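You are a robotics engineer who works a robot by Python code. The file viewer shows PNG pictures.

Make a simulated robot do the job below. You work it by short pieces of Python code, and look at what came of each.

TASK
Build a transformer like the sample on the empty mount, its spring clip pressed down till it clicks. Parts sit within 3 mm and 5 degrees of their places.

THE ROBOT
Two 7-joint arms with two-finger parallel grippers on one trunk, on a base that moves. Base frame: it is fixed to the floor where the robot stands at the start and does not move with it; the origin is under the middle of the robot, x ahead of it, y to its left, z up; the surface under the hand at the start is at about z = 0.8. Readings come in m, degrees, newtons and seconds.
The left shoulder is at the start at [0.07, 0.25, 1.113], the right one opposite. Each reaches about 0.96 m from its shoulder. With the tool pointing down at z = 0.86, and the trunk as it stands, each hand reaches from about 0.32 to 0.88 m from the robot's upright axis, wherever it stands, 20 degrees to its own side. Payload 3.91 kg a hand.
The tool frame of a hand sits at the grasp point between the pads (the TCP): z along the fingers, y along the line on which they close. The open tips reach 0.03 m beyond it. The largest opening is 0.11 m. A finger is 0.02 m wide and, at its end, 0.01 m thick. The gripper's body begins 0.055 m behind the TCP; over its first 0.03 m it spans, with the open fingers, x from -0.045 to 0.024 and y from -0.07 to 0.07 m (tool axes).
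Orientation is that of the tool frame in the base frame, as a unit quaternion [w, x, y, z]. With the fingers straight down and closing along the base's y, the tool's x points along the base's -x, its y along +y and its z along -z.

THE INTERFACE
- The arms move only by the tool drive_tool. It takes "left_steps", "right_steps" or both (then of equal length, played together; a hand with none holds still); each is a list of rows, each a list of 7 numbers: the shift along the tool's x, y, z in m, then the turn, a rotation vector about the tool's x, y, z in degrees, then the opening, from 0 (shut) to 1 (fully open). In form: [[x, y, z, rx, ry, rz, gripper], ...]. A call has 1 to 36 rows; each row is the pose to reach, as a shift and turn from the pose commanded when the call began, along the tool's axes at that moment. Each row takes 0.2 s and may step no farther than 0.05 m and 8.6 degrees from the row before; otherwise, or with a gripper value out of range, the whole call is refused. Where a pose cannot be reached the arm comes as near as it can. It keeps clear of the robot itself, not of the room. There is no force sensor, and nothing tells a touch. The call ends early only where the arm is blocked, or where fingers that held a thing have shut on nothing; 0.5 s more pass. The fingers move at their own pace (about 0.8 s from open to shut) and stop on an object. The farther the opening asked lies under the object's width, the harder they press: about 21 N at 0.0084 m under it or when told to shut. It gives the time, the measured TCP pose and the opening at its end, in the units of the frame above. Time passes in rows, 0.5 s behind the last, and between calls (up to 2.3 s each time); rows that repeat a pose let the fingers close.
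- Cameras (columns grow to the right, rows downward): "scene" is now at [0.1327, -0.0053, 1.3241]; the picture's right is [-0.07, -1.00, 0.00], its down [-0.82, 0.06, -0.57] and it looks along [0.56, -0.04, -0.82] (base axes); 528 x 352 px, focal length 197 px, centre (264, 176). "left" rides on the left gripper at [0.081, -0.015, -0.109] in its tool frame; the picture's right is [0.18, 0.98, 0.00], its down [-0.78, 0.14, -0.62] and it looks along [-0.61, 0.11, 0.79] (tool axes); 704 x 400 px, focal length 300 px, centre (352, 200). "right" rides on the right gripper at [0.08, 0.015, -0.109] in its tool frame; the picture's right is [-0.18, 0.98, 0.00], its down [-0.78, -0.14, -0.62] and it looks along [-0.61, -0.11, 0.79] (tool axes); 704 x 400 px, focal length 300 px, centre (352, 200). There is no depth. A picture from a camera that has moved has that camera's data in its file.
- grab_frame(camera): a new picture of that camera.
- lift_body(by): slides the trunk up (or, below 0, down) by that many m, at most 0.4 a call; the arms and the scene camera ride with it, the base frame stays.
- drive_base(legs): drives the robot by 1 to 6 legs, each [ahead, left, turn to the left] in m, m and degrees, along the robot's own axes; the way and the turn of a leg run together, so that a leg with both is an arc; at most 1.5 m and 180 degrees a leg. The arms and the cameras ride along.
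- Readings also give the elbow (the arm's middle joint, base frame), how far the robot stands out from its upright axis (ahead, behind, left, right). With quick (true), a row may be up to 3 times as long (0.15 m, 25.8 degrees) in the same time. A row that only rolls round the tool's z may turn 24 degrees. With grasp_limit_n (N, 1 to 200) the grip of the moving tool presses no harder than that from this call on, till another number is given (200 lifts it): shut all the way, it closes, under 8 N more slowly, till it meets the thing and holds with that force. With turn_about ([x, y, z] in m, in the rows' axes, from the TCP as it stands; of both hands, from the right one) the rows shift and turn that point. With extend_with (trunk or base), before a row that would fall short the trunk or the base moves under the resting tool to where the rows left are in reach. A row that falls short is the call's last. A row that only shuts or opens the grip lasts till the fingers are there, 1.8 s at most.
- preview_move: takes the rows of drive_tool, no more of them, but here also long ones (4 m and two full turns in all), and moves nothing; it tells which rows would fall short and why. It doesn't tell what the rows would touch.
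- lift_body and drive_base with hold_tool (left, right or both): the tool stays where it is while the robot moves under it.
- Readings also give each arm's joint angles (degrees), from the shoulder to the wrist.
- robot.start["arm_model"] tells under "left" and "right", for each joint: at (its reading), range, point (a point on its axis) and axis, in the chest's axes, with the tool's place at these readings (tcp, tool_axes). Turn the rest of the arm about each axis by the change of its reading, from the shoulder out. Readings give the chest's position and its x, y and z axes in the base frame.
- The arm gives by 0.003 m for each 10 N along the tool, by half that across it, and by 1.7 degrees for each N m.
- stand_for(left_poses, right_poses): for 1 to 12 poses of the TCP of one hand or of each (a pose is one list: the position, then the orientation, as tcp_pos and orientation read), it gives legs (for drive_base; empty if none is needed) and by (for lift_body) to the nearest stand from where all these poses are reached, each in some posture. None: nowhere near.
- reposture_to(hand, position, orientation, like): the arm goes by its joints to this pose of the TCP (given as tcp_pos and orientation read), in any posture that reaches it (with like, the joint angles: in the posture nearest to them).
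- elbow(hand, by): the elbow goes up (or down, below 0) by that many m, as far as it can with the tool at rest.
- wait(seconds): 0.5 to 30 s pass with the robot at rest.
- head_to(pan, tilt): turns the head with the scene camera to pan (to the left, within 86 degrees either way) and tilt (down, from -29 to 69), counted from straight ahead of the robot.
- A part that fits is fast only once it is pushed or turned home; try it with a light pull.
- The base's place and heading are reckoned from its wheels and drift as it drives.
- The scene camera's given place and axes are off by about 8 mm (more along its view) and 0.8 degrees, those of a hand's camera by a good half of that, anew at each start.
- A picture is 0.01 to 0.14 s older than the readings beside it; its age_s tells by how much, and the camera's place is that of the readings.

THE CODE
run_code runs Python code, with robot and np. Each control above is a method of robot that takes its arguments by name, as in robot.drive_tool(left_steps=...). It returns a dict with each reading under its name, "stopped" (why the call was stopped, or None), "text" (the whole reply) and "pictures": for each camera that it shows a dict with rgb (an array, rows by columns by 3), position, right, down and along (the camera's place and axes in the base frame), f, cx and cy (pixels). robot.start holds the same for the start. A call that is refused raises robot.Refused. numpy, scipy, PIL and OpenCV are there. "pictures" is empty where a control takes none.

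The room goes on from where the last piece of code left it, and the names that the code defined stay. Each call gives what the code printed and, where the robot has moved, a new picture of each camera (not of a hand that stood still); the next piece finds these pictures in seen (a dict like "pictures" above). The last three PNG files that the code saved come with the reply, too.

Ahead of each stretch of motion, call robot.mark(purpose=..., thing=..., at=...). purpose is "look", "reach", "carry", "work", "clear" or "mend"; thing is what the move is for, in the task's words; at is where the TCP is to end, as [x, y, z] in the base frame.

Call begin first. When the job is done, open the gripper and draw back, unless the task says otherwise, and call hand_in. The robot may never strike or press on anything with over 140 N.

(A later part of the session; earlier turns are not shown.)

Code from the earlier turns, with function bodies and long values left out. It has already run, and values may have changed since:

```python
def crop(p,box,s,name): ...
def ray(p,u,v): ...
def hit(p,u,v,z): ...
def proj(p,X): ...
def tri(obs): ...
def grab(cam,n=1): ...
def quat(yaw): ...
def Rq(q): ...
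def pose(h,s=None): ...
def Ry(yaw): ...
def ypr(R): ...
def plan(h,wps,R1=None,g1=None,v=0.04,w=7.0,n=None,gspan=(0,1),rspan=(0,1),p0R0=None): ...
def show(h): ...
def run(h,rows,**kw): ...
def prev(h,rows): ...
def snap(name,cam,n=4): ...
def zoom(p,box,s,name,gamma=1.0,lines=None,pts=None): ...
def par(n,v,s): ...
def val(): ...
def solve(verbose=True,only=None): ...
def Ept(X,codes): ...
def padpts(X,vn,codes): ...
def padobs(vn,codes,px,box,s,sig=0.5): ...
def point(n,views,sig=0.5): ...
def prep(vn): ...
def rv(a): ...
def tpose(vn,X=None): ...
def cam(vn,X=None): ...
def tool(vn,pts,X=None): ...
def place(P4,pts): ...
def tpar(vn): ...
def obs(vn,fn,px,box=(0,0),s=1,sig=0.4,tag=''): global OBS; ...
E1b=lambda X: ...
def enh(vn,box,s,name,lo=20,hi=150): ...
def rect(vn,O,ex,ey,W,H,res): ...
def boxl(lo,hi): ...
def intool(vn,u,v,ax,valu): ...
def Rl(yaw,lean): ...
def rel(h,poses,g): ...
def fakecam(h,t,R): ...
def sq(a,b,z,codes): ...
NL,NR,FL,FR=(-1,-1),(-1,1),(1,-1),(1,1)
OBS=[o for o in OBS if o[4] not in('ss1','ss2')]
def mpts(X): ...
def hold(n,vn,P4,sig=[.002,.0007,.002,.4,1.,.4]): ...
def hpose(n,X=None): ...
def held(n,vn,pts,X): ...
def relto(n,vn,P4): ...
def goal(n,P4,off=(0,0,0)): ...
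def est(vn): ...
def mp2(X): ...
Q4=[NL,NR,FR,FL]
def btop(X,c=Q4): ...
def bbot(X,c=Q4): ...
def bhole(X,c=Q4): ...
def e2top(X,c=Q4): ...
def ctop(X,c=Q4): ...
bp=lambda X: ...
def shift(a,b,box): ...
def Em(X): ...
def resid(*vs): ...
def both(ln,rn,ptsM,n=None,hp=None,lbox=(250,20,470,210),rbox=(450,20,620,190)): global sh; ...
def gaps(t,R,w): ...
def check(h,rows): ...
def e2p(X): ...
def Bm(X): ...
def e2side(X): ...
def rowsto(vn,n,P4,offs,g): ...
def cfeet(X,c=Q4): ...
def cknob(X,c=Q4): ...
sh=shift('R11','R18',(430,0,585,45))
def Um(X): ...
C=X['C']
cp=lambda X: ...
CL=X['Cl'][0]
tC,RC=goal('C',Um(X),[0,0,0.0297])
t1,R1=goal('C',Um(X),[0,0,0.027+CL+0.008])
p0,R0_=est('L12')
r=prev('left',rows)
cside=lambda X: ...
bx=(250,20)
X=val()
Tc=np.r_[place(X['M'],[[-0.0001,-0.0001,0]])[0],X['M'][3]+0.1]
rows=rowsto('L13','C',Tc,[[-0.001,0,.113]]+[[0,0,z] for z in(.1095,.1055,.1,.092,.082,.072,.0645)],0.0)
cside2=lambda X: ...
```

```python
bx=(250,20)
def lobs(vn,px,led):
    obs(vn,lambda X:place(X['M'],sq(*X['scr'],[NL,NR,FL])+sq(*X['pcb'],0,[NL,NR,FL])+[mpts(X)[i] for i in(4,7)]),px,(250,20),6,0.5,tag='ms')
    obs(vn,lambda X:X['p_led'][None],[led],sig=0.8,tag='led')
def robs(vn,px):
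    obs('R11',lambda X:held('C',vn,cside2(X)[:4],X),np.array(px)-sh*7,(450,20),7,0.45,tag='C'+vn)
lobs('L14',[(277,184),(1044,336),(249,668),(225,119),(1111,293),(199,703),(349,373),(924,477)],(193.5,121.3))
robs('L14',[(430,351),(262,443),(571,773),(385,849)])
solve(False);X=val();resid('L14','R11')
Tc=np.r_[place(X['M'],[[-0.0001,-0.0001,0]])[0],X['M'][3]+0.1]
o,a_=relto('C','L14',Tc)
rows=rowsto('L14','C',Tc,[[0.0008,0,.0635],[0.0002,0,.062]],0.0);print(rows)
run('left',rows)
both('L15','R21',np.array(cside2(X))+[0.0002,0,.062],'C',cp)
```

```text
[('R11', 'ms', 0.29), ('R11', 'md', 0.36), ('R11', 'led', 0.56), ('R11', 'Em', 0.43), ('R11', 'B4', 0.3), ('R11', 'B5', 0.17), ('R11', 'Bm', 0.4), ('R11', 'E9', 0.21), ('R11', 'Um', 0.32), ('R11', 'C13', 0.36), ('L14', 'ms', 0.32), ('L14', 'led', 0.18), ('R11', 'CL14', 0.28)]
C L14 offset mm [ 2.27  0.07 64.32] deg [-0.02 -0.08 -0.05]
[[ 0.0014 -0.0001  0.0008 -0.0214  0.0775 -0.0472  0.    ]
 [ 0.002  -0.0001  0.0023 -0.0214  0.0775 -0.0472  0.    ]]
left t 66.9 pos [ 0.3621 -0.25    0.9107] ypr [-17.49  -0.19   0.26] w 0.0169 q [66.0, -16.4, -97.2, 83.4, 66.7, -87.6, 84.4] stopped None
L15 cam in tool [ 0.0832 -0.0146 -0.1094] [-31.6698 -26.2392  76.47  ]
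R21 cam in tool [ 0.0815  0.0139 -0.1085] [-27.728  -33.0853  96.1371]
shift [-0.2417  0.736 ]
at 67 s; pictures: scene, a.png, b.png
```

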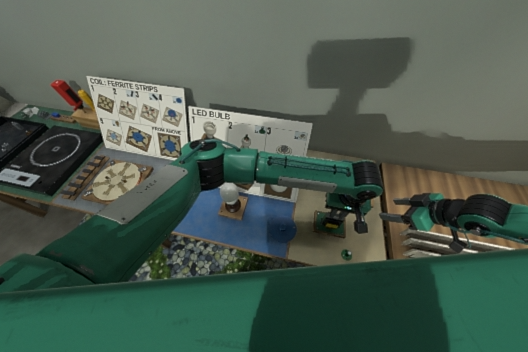

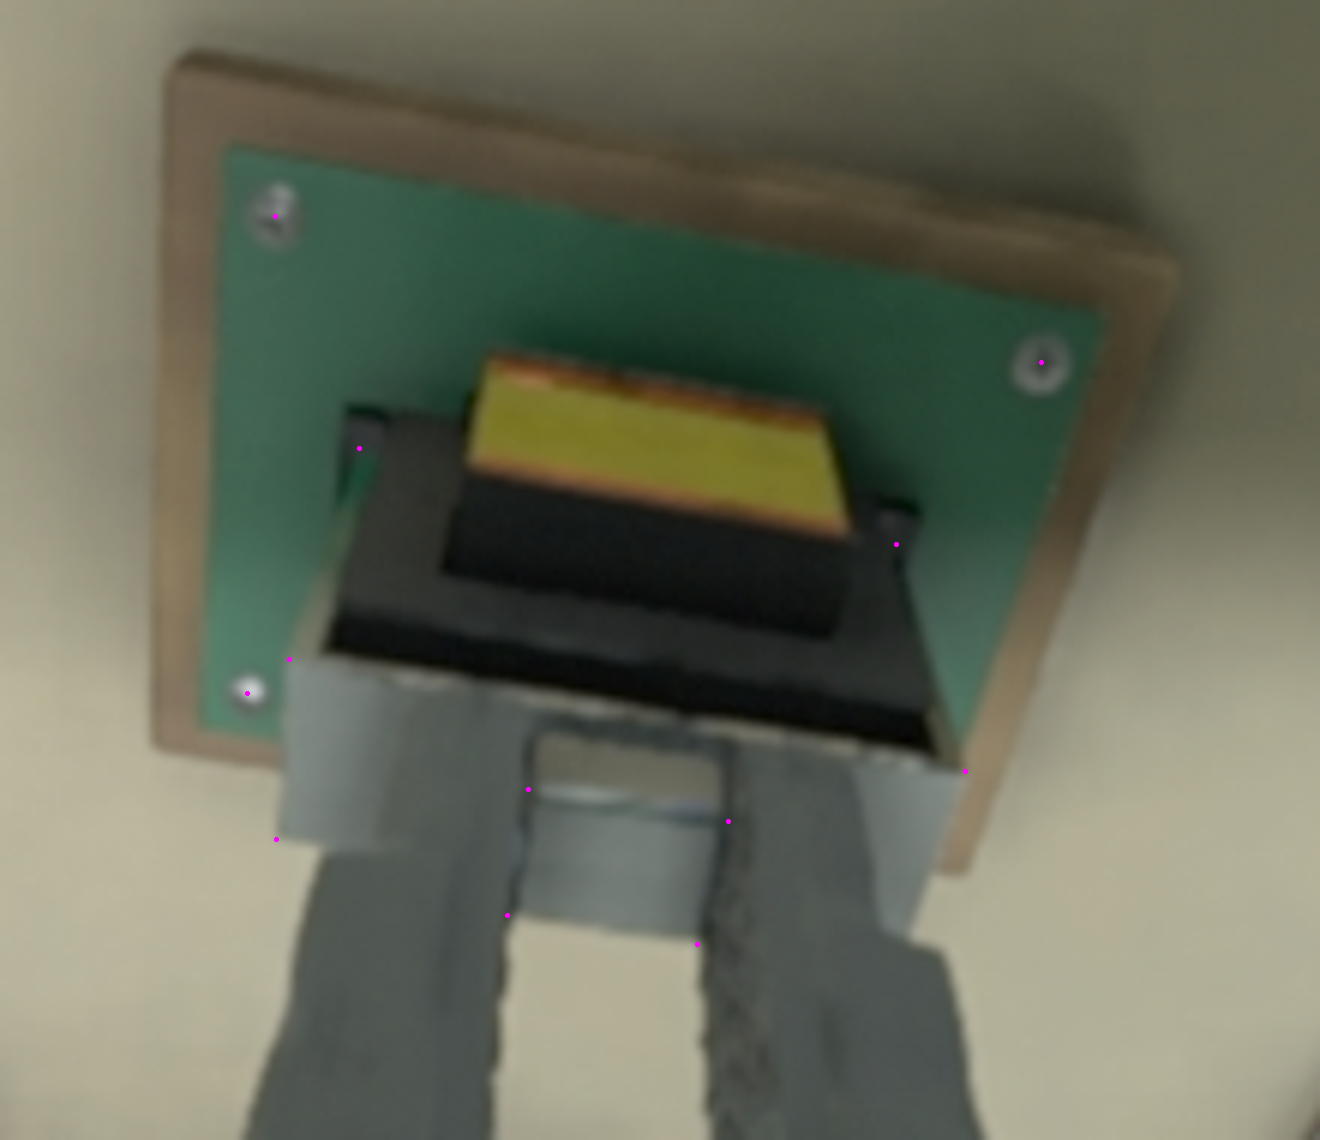

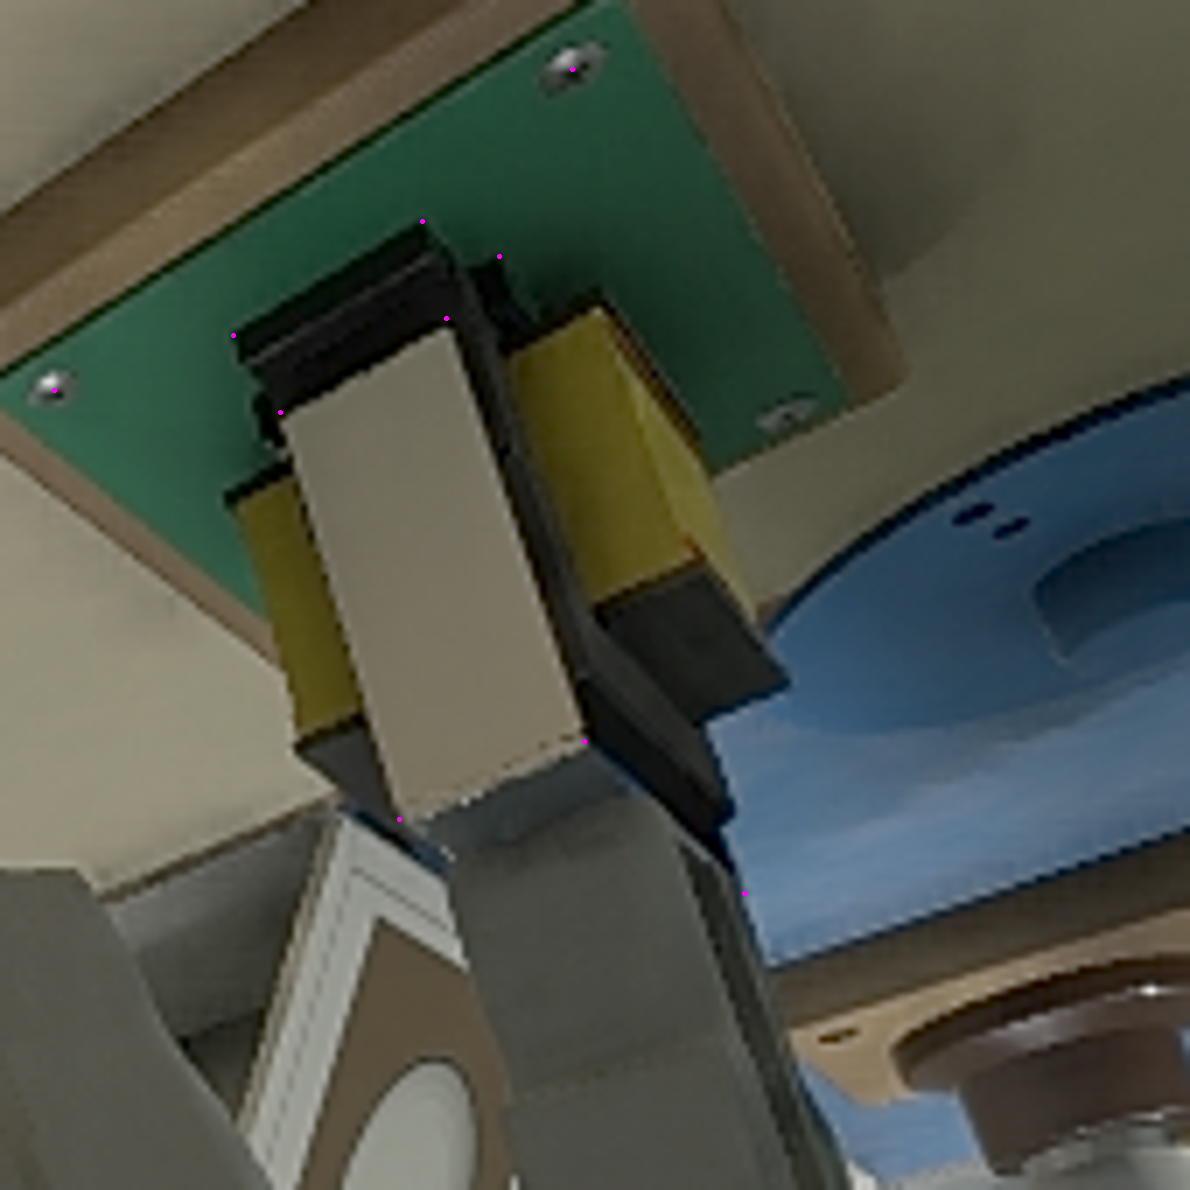

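```python
lobs('L15',[(276,215),(1041,364),(247,693),(224,150),(1108,320),(198,728),(347,402),(921,502)],(193,126))
OBS=[o for o in OBS if not(o[0]=='L15' and o[4]=='led')]
robs('L15',[(446,322),(280,414),(589,744),(402,822)])
solve(False,only=['v_L15']);o,a_=relto('C','L15',Tc)
robot.mark(purpose='work',thing='spring clip',at=goal('C',Tc,[0,0,.0568])[0].round(4).tolist())
rows=np.array([[0,0,z,0,0,0,0.] for z in(.003,.0055,.008,.0102,.012)])
run('left',rows)
both('L16','R22',np.array(cside2(X))+[0.0002,0,.0568],'C',cp)
```

```text
C L15 offset mm [-0.14 -0.31 62.52] deg [ 0.06 -0.06 -0.13]
left t 68.1 pos [ 0.3612 -0.2499  0.9038] ypr [-17.49  -0.19   0.26] w 0.0169 q [65.4, -16.4, -97.6, 82.6, 66.3, -87.1, 83.9] stopped None
L16 cam in tool [ 0.0809 -0.0134 -0.1103] [-31.6356 -26.1295  76.4385]
R22 cam in tool [ 0.0816  0.0141 -0.1084] [-27.6773 -33.1624  96.1913]
shift [-0.9952  0.8159]
at 68 s; pictures: scene, left, a.png, b.png
```

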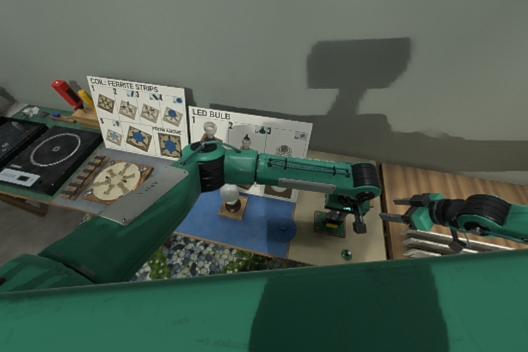

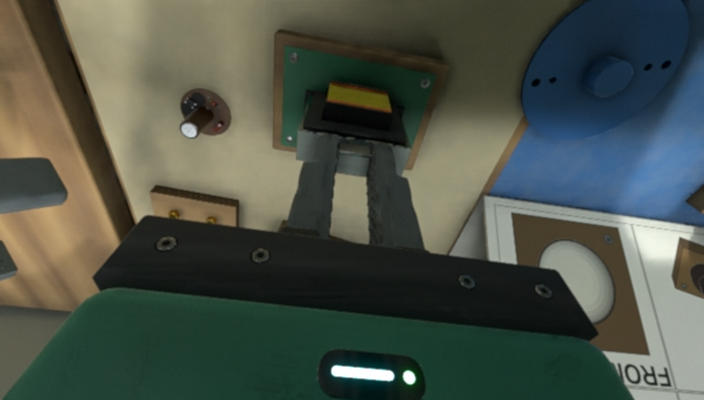

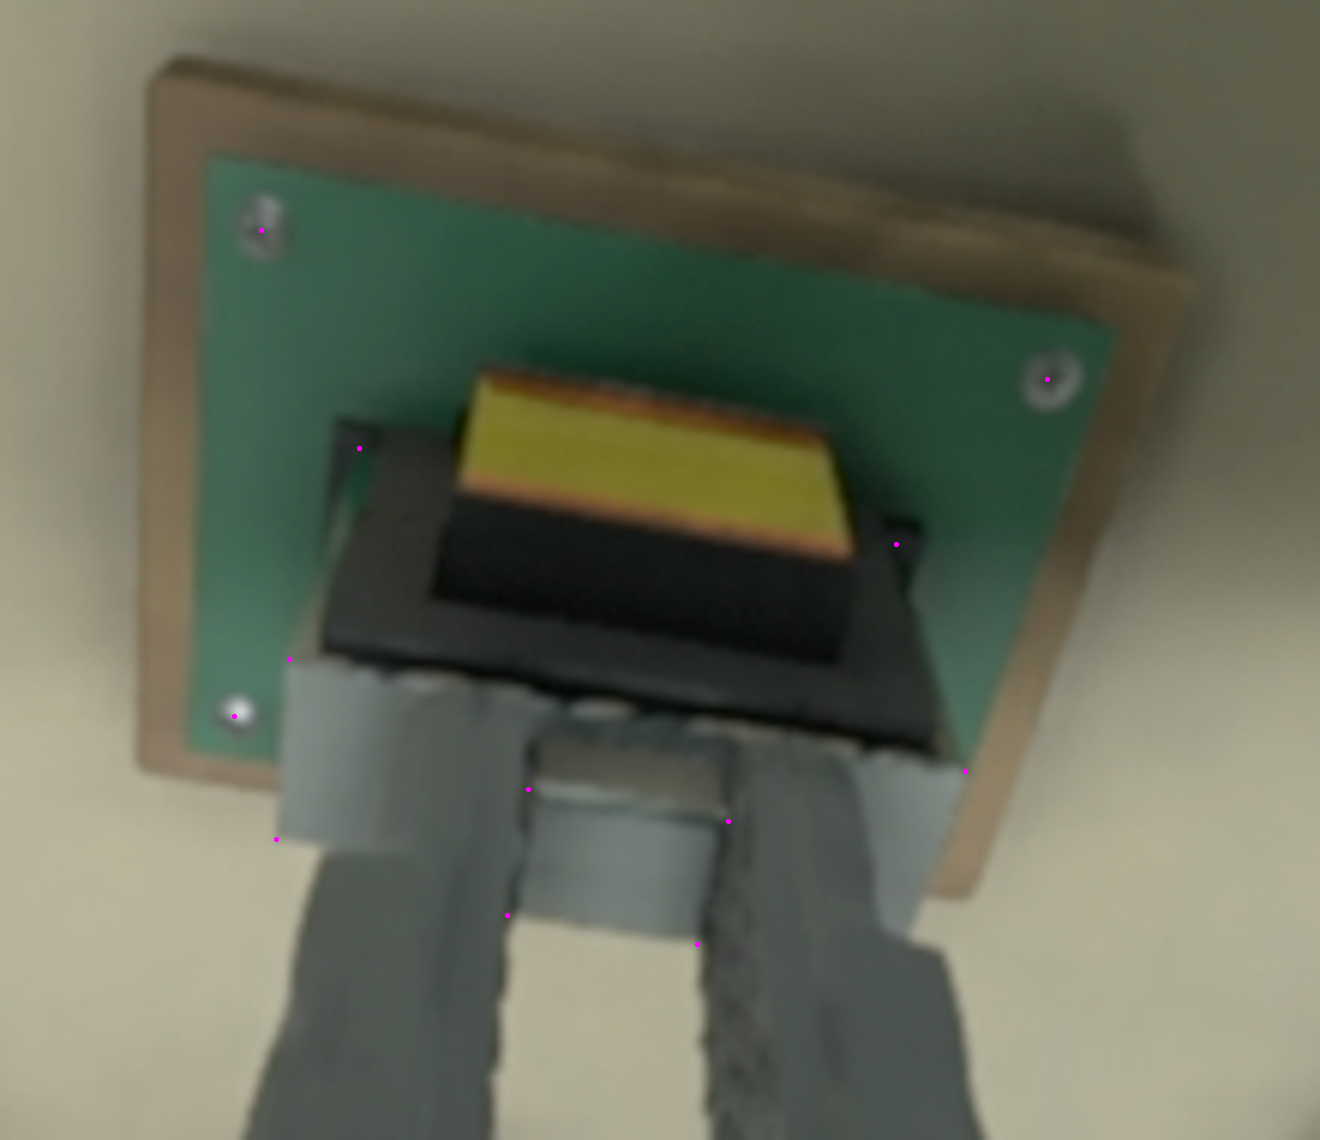

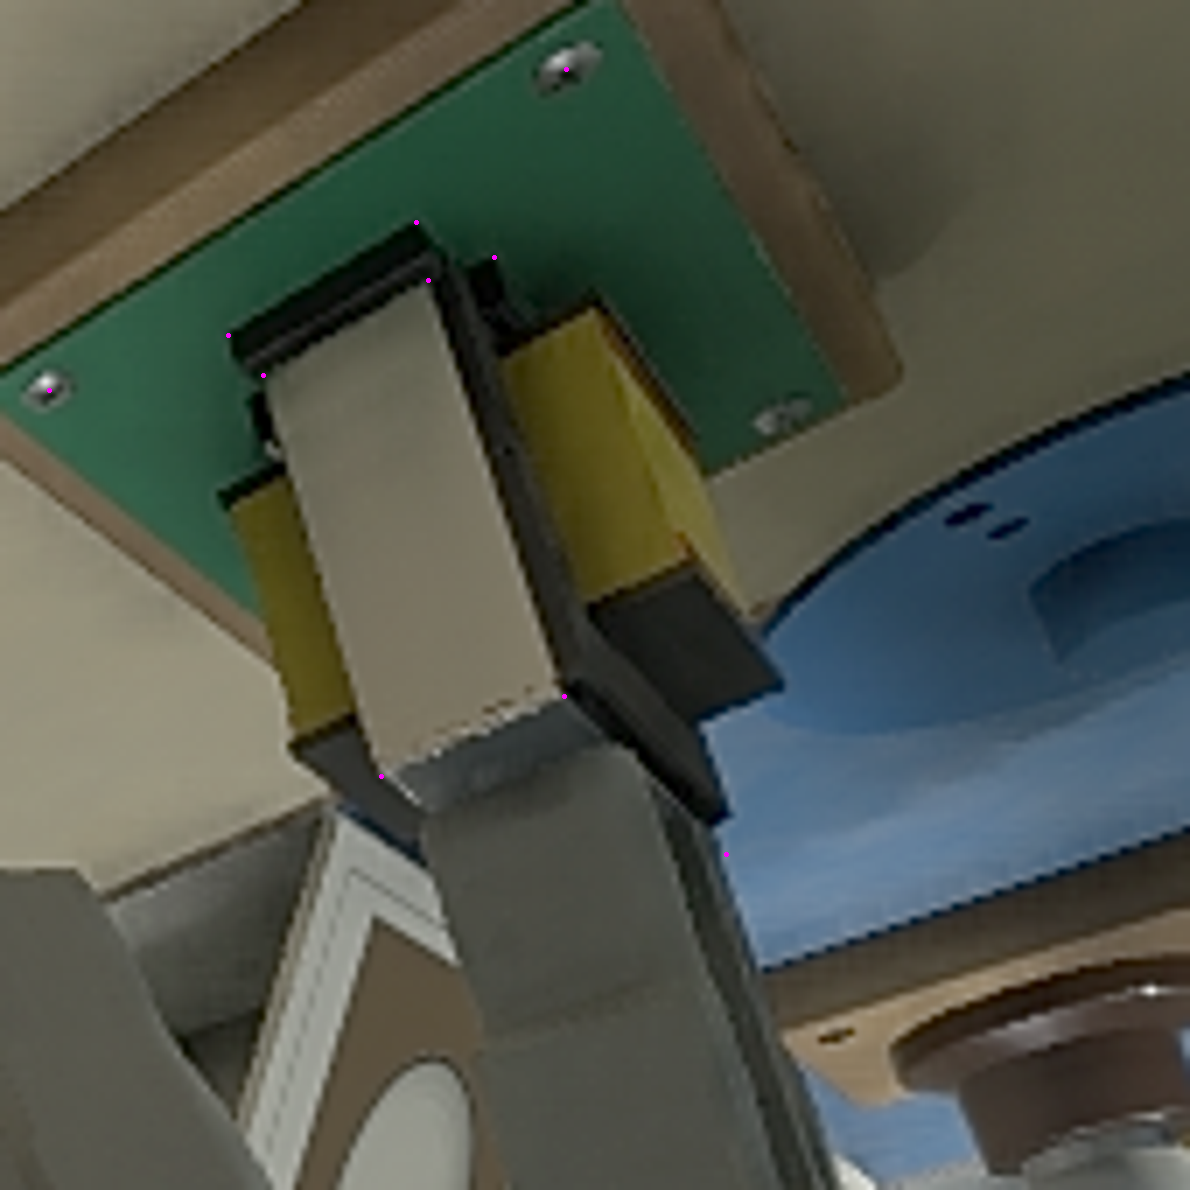

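```python
sh22=sh.copy()
robot.mark(purpose='work',thing='spring clip',at=goal('C',Tc,[0,0,.0568])[0].round(4).tolist())
run('left',np.array([[0,0,z,0,0,0,0.] for z in(-.0035,-.0065,-.0086)]))
both('L17','R23',np.array(cside2(X))+[0.0002,0,.0568],'C',cp)
print('clip top in right cam',shift('R22','R23',(505,112,535,135))-(sh-sh22),'left cam mount',shift('L16','L17',(265,25,450,80)),'finger',shift('R22','R23',(515,150,575,200))-(sh-sh22))
```

```text
left t 68.9 pos [ 0.3612 -0.2499  0.9038] ypr [-17.36  -0.08   0.24] w 0.0169 q [65.4, -16.2, -97.5, 83.1, 66.3, -87.2, 84.1] stopped None
L17 cam in tool [ 0.0811 -0.0132 -0.1102] [-31.6983 -26.2314  76.5352]
R23 cam in tool [ 0.0815  0.0142 -0.1084] [-27.5932 -33.2055  96.1971]
shift [0.5777 0.9611]
clip top in right cam [-0.1003 -0.3344] left cam mount [-0.1307  0.0192] finger [-0.3256 -0.4143]
at 69 s; pictures: scene, a.png, b.png
```

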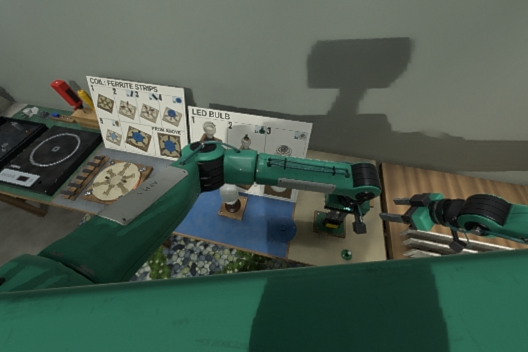

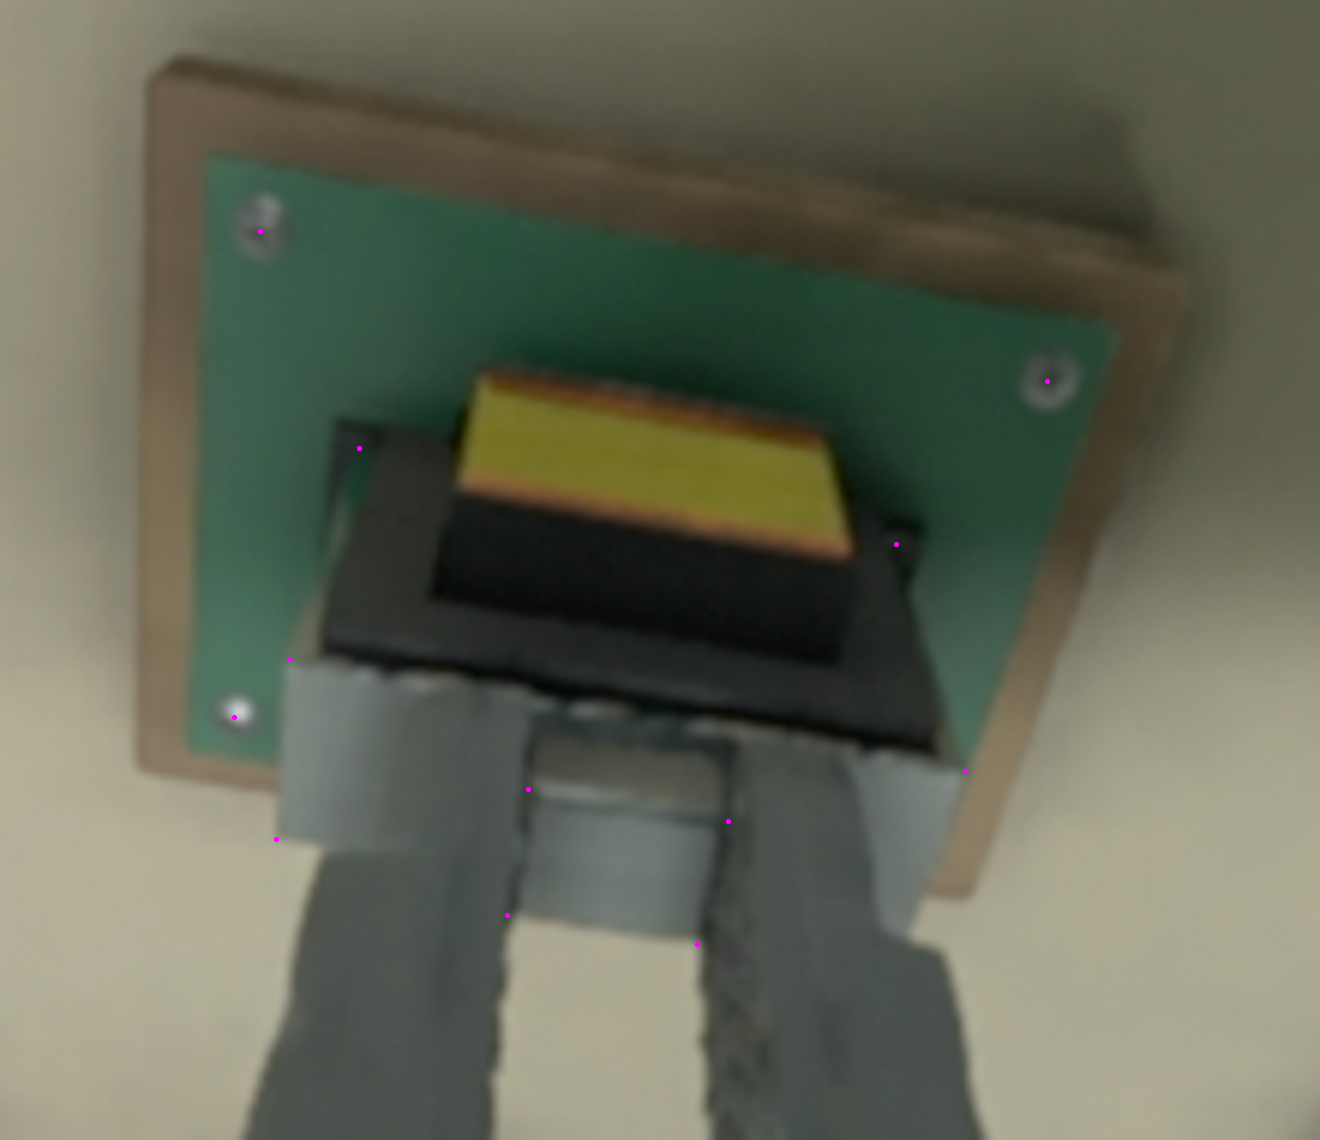

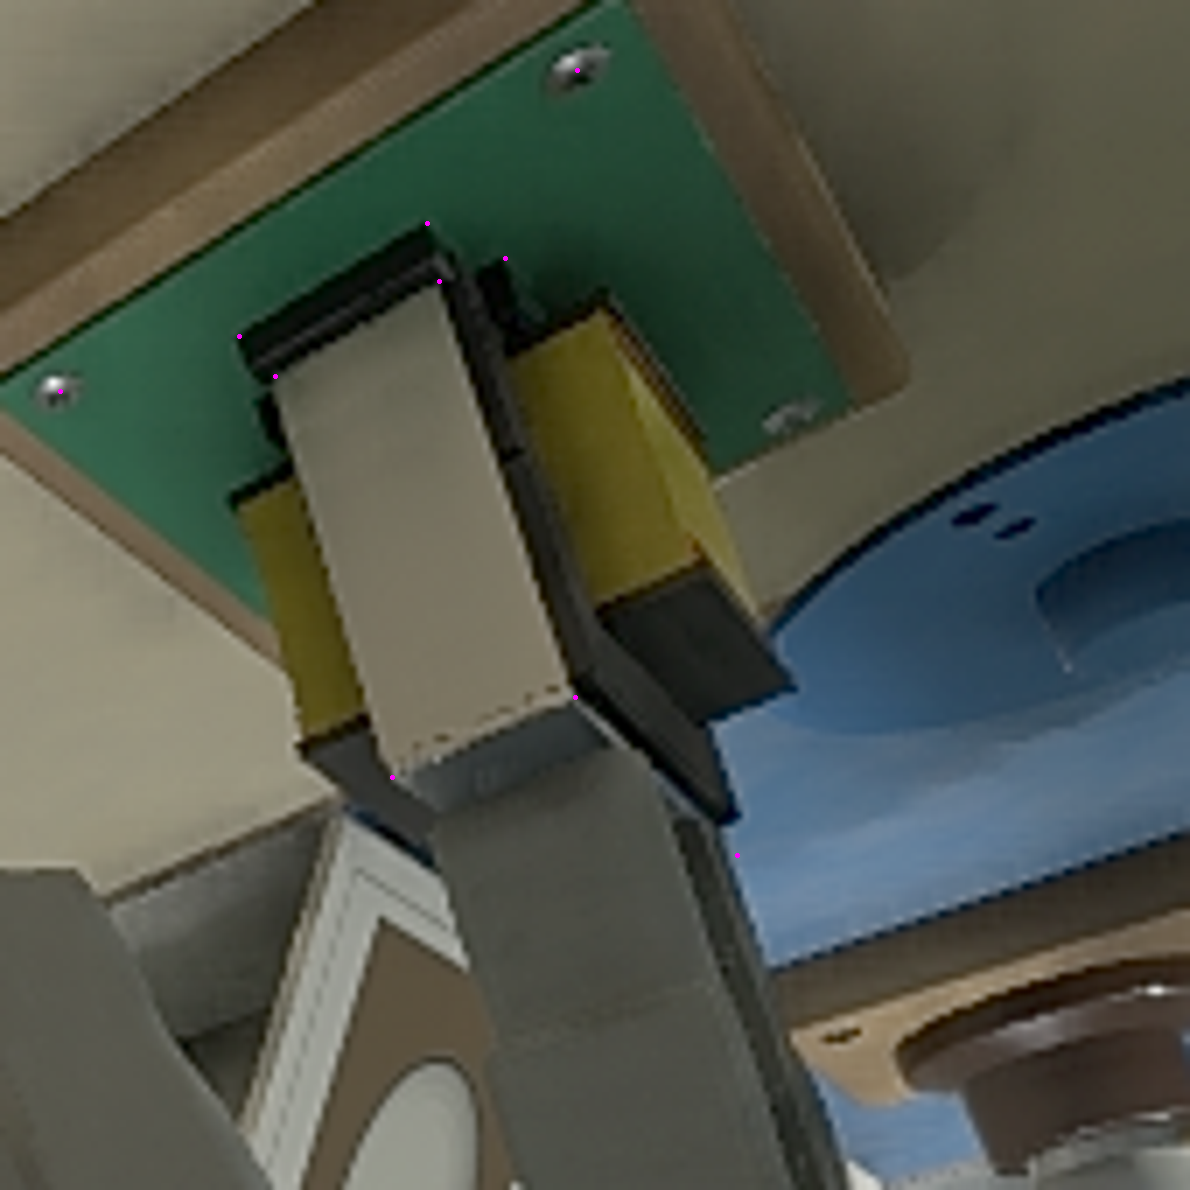

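```python
run('left',np.array([[0,0,-.0015,0,0,0,0.]]))
both('L18','R24',np.array(cside2(X))+[0.0002,0,.0568],'C',cp)
print('clip top in right cam',shift('R22','R24',(505,112,535,135))-(sh-sh22),'left cam mount',shift('L16','L18',(265,25,450,80)))
```

```text
left t 69.6 pos [ 0.3617 -0.2489  0.9085] ypr [-17.36  -0.19   0.26] w 0.0169 q [65.7, -16.3, -97.1, 83.2, 66.4, -87.5, 84.2] stopped None
L18 cam in tool [ 0.0805 -0.0147 -0.1094] [-31.6158 -26.4123  76.5528]
R24 cam in tool [ 0.0816  0.0139 -0.1084] [-27.7293 -33.0876  96.1354]
shift [-0.3888  0.6867]
clip top in right cam [1.6596 5.7188] left cam mount [ 1.1435 -1.8795]
at 70 s; pictures: scene, left, a.png, b.png
```

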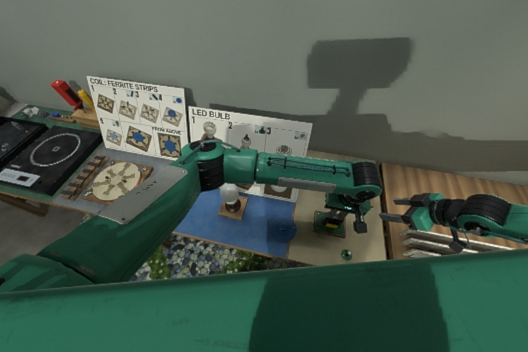

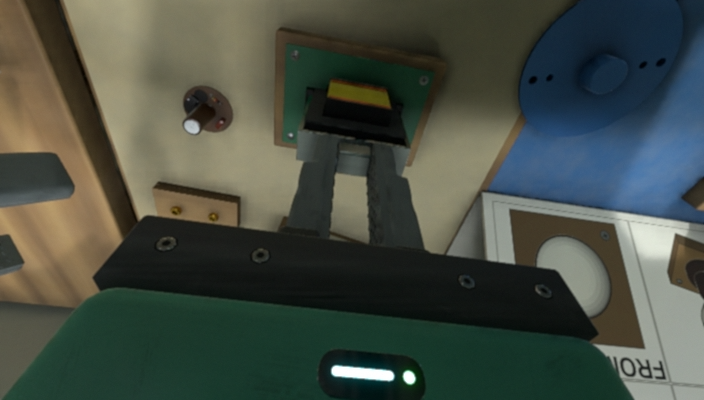

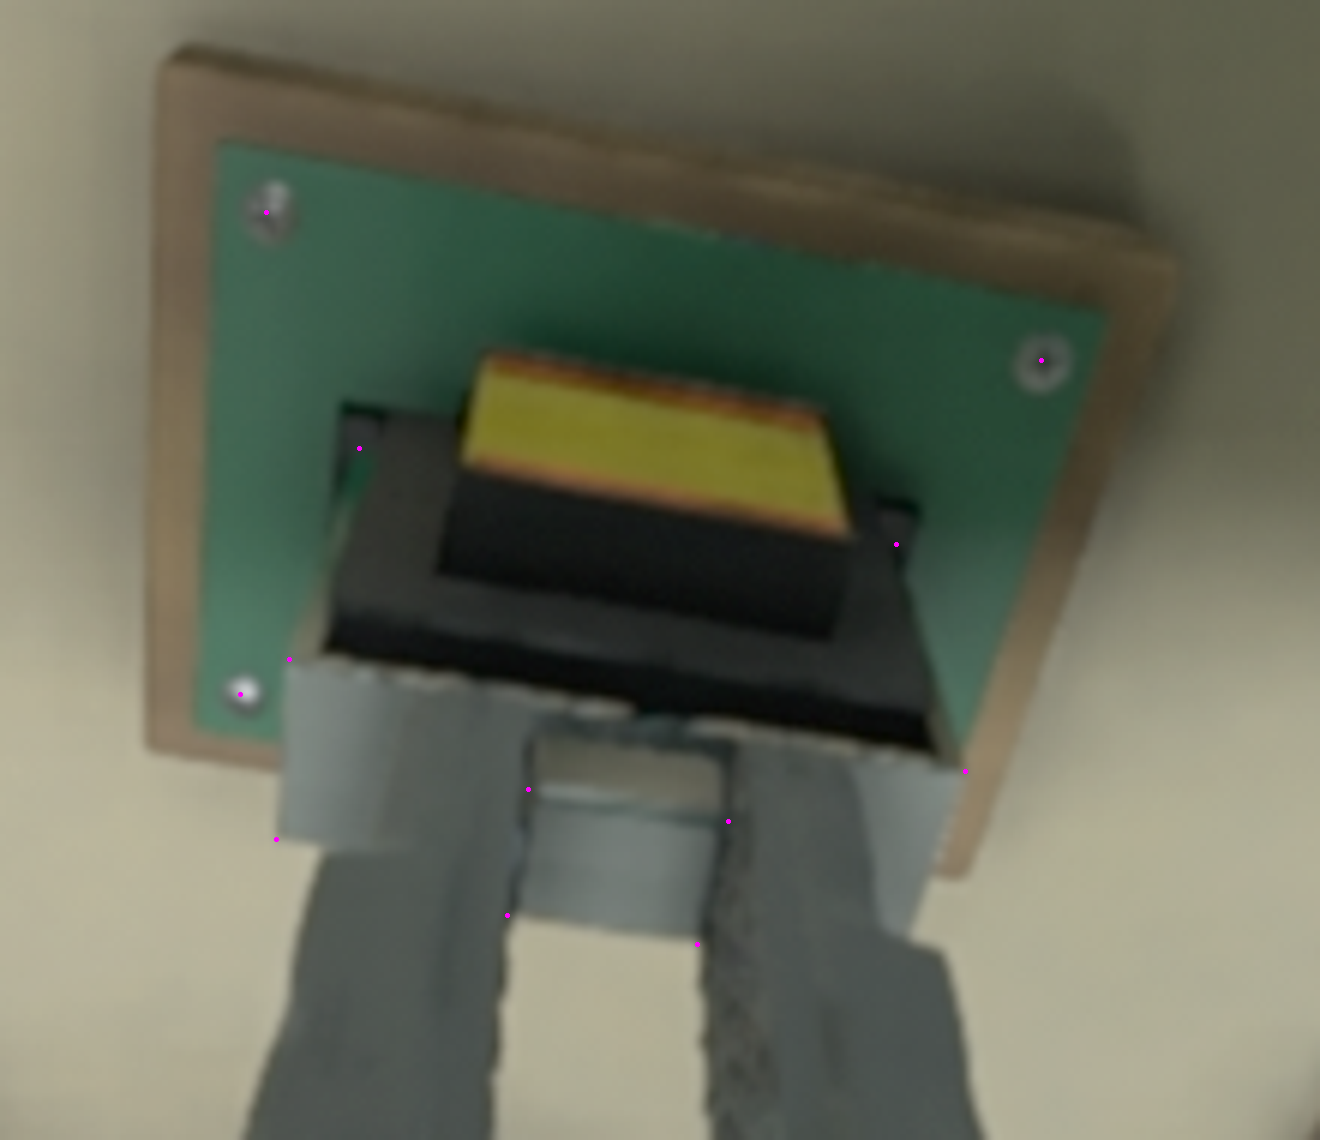

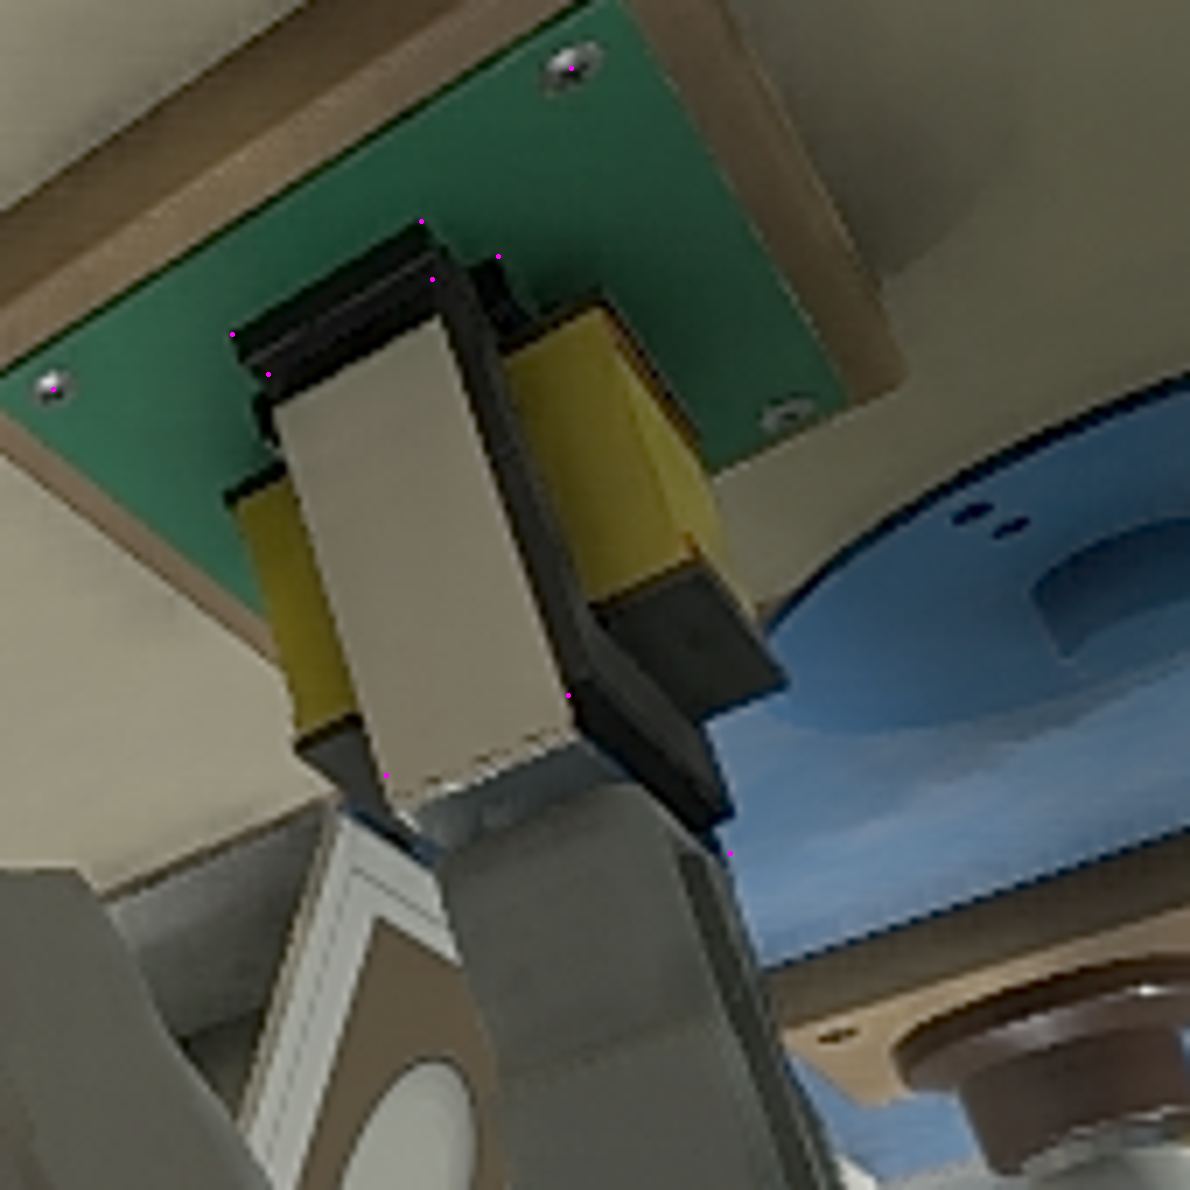

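```python
robot.mark(purpose='mend',thing='spring clip',at=goal('C',Tc,[0,0,.0568])[0].round(4).tolist())
run('left',np.array([[0,0,z,0,0,0,0.] for z in(-.01,-.021,-.027,-.021,-.011,-.0019)]))
both('L19','R25',np.array(cside2(X))+[0.0002,0,.0625],'C',cp)
print('vs first time',shift('R21','R25',(505,118,535,141))-(sh-shift('R11','R21',(430,0,585,45))),shift('L15','L19',(265,25,450,80)))
```

```text
left t 71.2 pos [ 0.3622 -0.2503  0.9109] ypr [-17.36  -0.19   0.26] w 0.0169 q [66.1, -16.4, -97.1, 83.3, 66.9, -87.5, 84.3] stopped None
L19 cam in tool [ 0.081  -0.014  -0.1094] [-31.5743 -26.3857  76.5531]
R25 cam in tool [ 0.0816  0.0139 -0.1084] [-27.722  -33.0866  96.1403]
shift [-0.186   0.7477]
vs first time [-1.372   1.3819] [ 0.1354 -1.922 ]
at 71 s; pictures: scene, a.png, b.png
```

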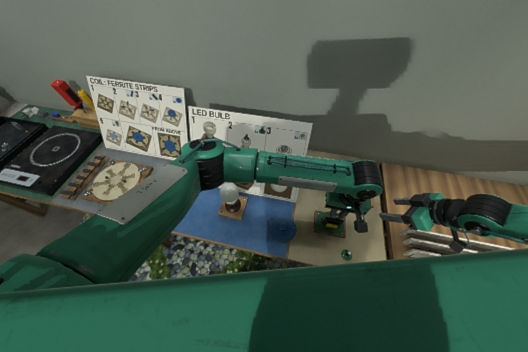

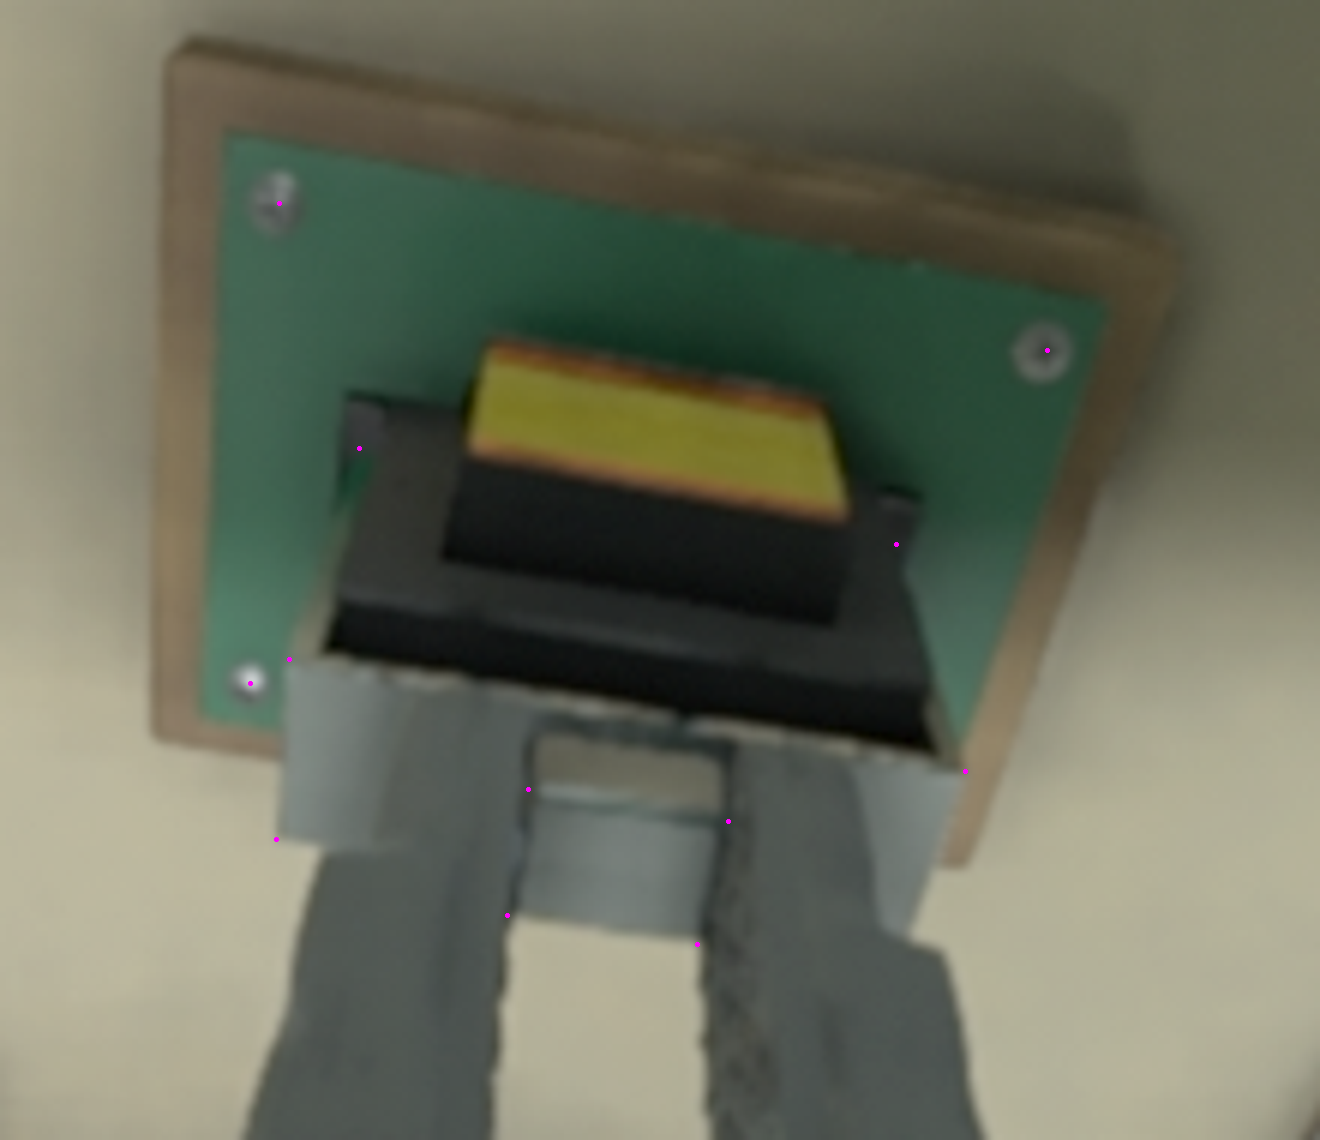

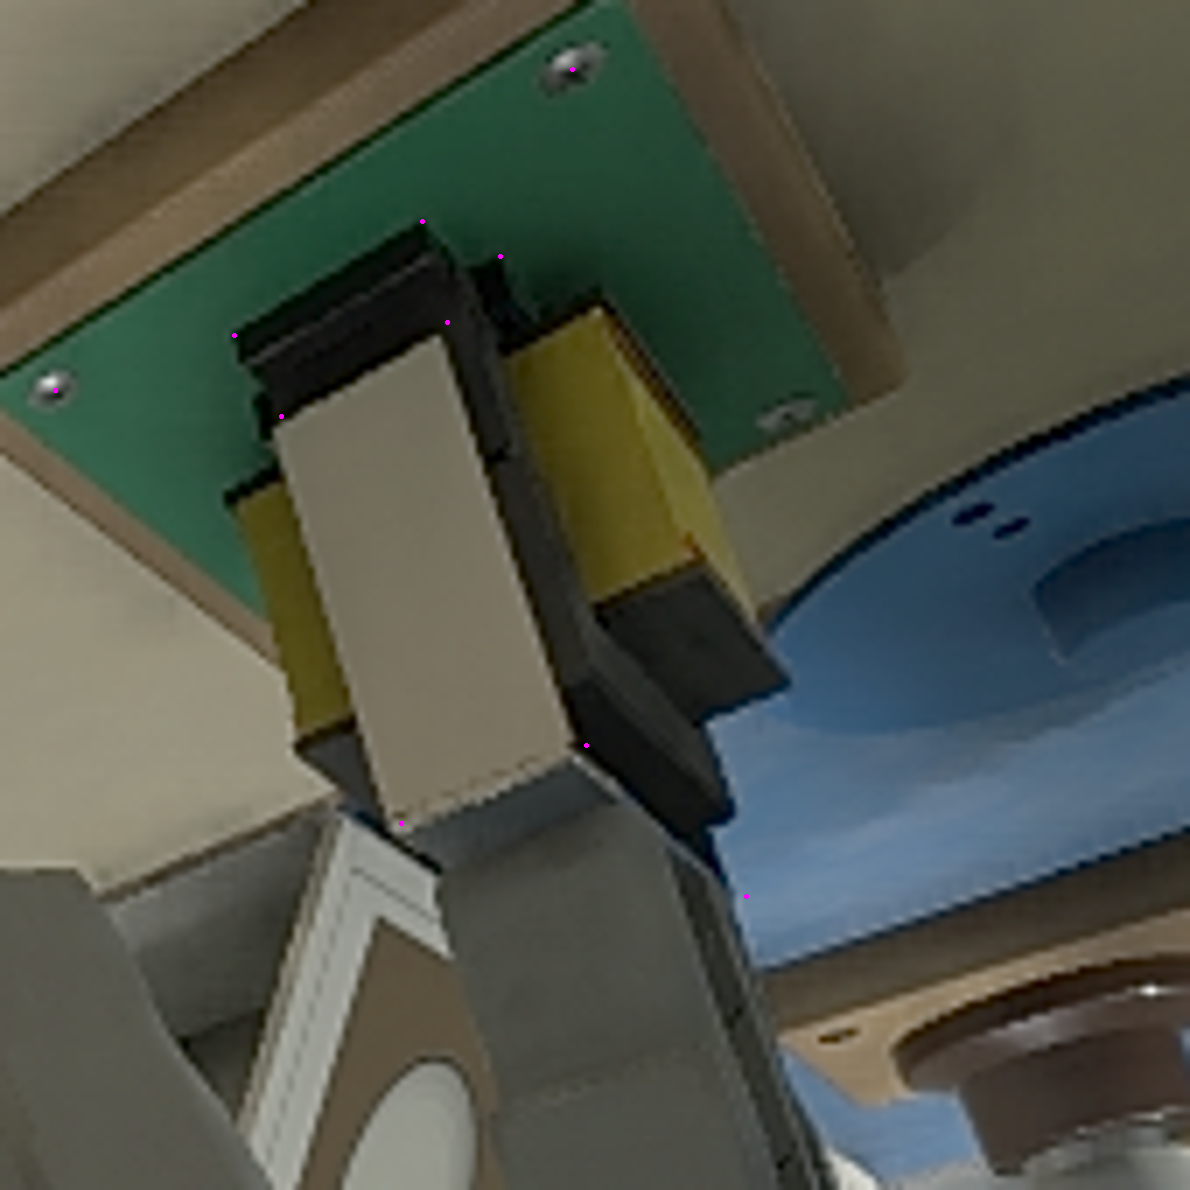

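```python
robot.mark(purpose='work',thing='spring clip',at=goal('C',Tc,[0,0,.0568])[0].round(4).tolist())
run('left',np.array([[.0009,0,z,0,0,0,0.] for z in(.002,.005,.008,.0115,.0145)]))
both('L20','R26',np.array(cside2(X))+[0.0002,0,.0568],'C',cp);sh26=sh.copy()
print('vs first press',shift('R22','R26',(505,112,535,135))-(sh-sh22),shift('L16','L20',(265,25,450,80)))
```

```text
left t 72.5 pos [ 0.3614 -0.2488  0.9037] ypr [-17.25  -0.53   0.31] w 0.0169 q [65.5, -16.5, -97.7, 82.6, 66.2, -87.0, 84.1] stopped None
L20 cam in tool [ 0.0802 -0.0144 -0.1103] [-31.5073 -26.3813  76.7269]
R26 cam in tool [ 0.082   0.0132 -0.1078] [-27.71   -32.9478  96.3008]
shift [-1.3959  0.322 ]
vs first press [-0.017   0.0661] [-0.1688 -0.5234]
at 73 s; pictures: scene, left, a.png, b.png
```

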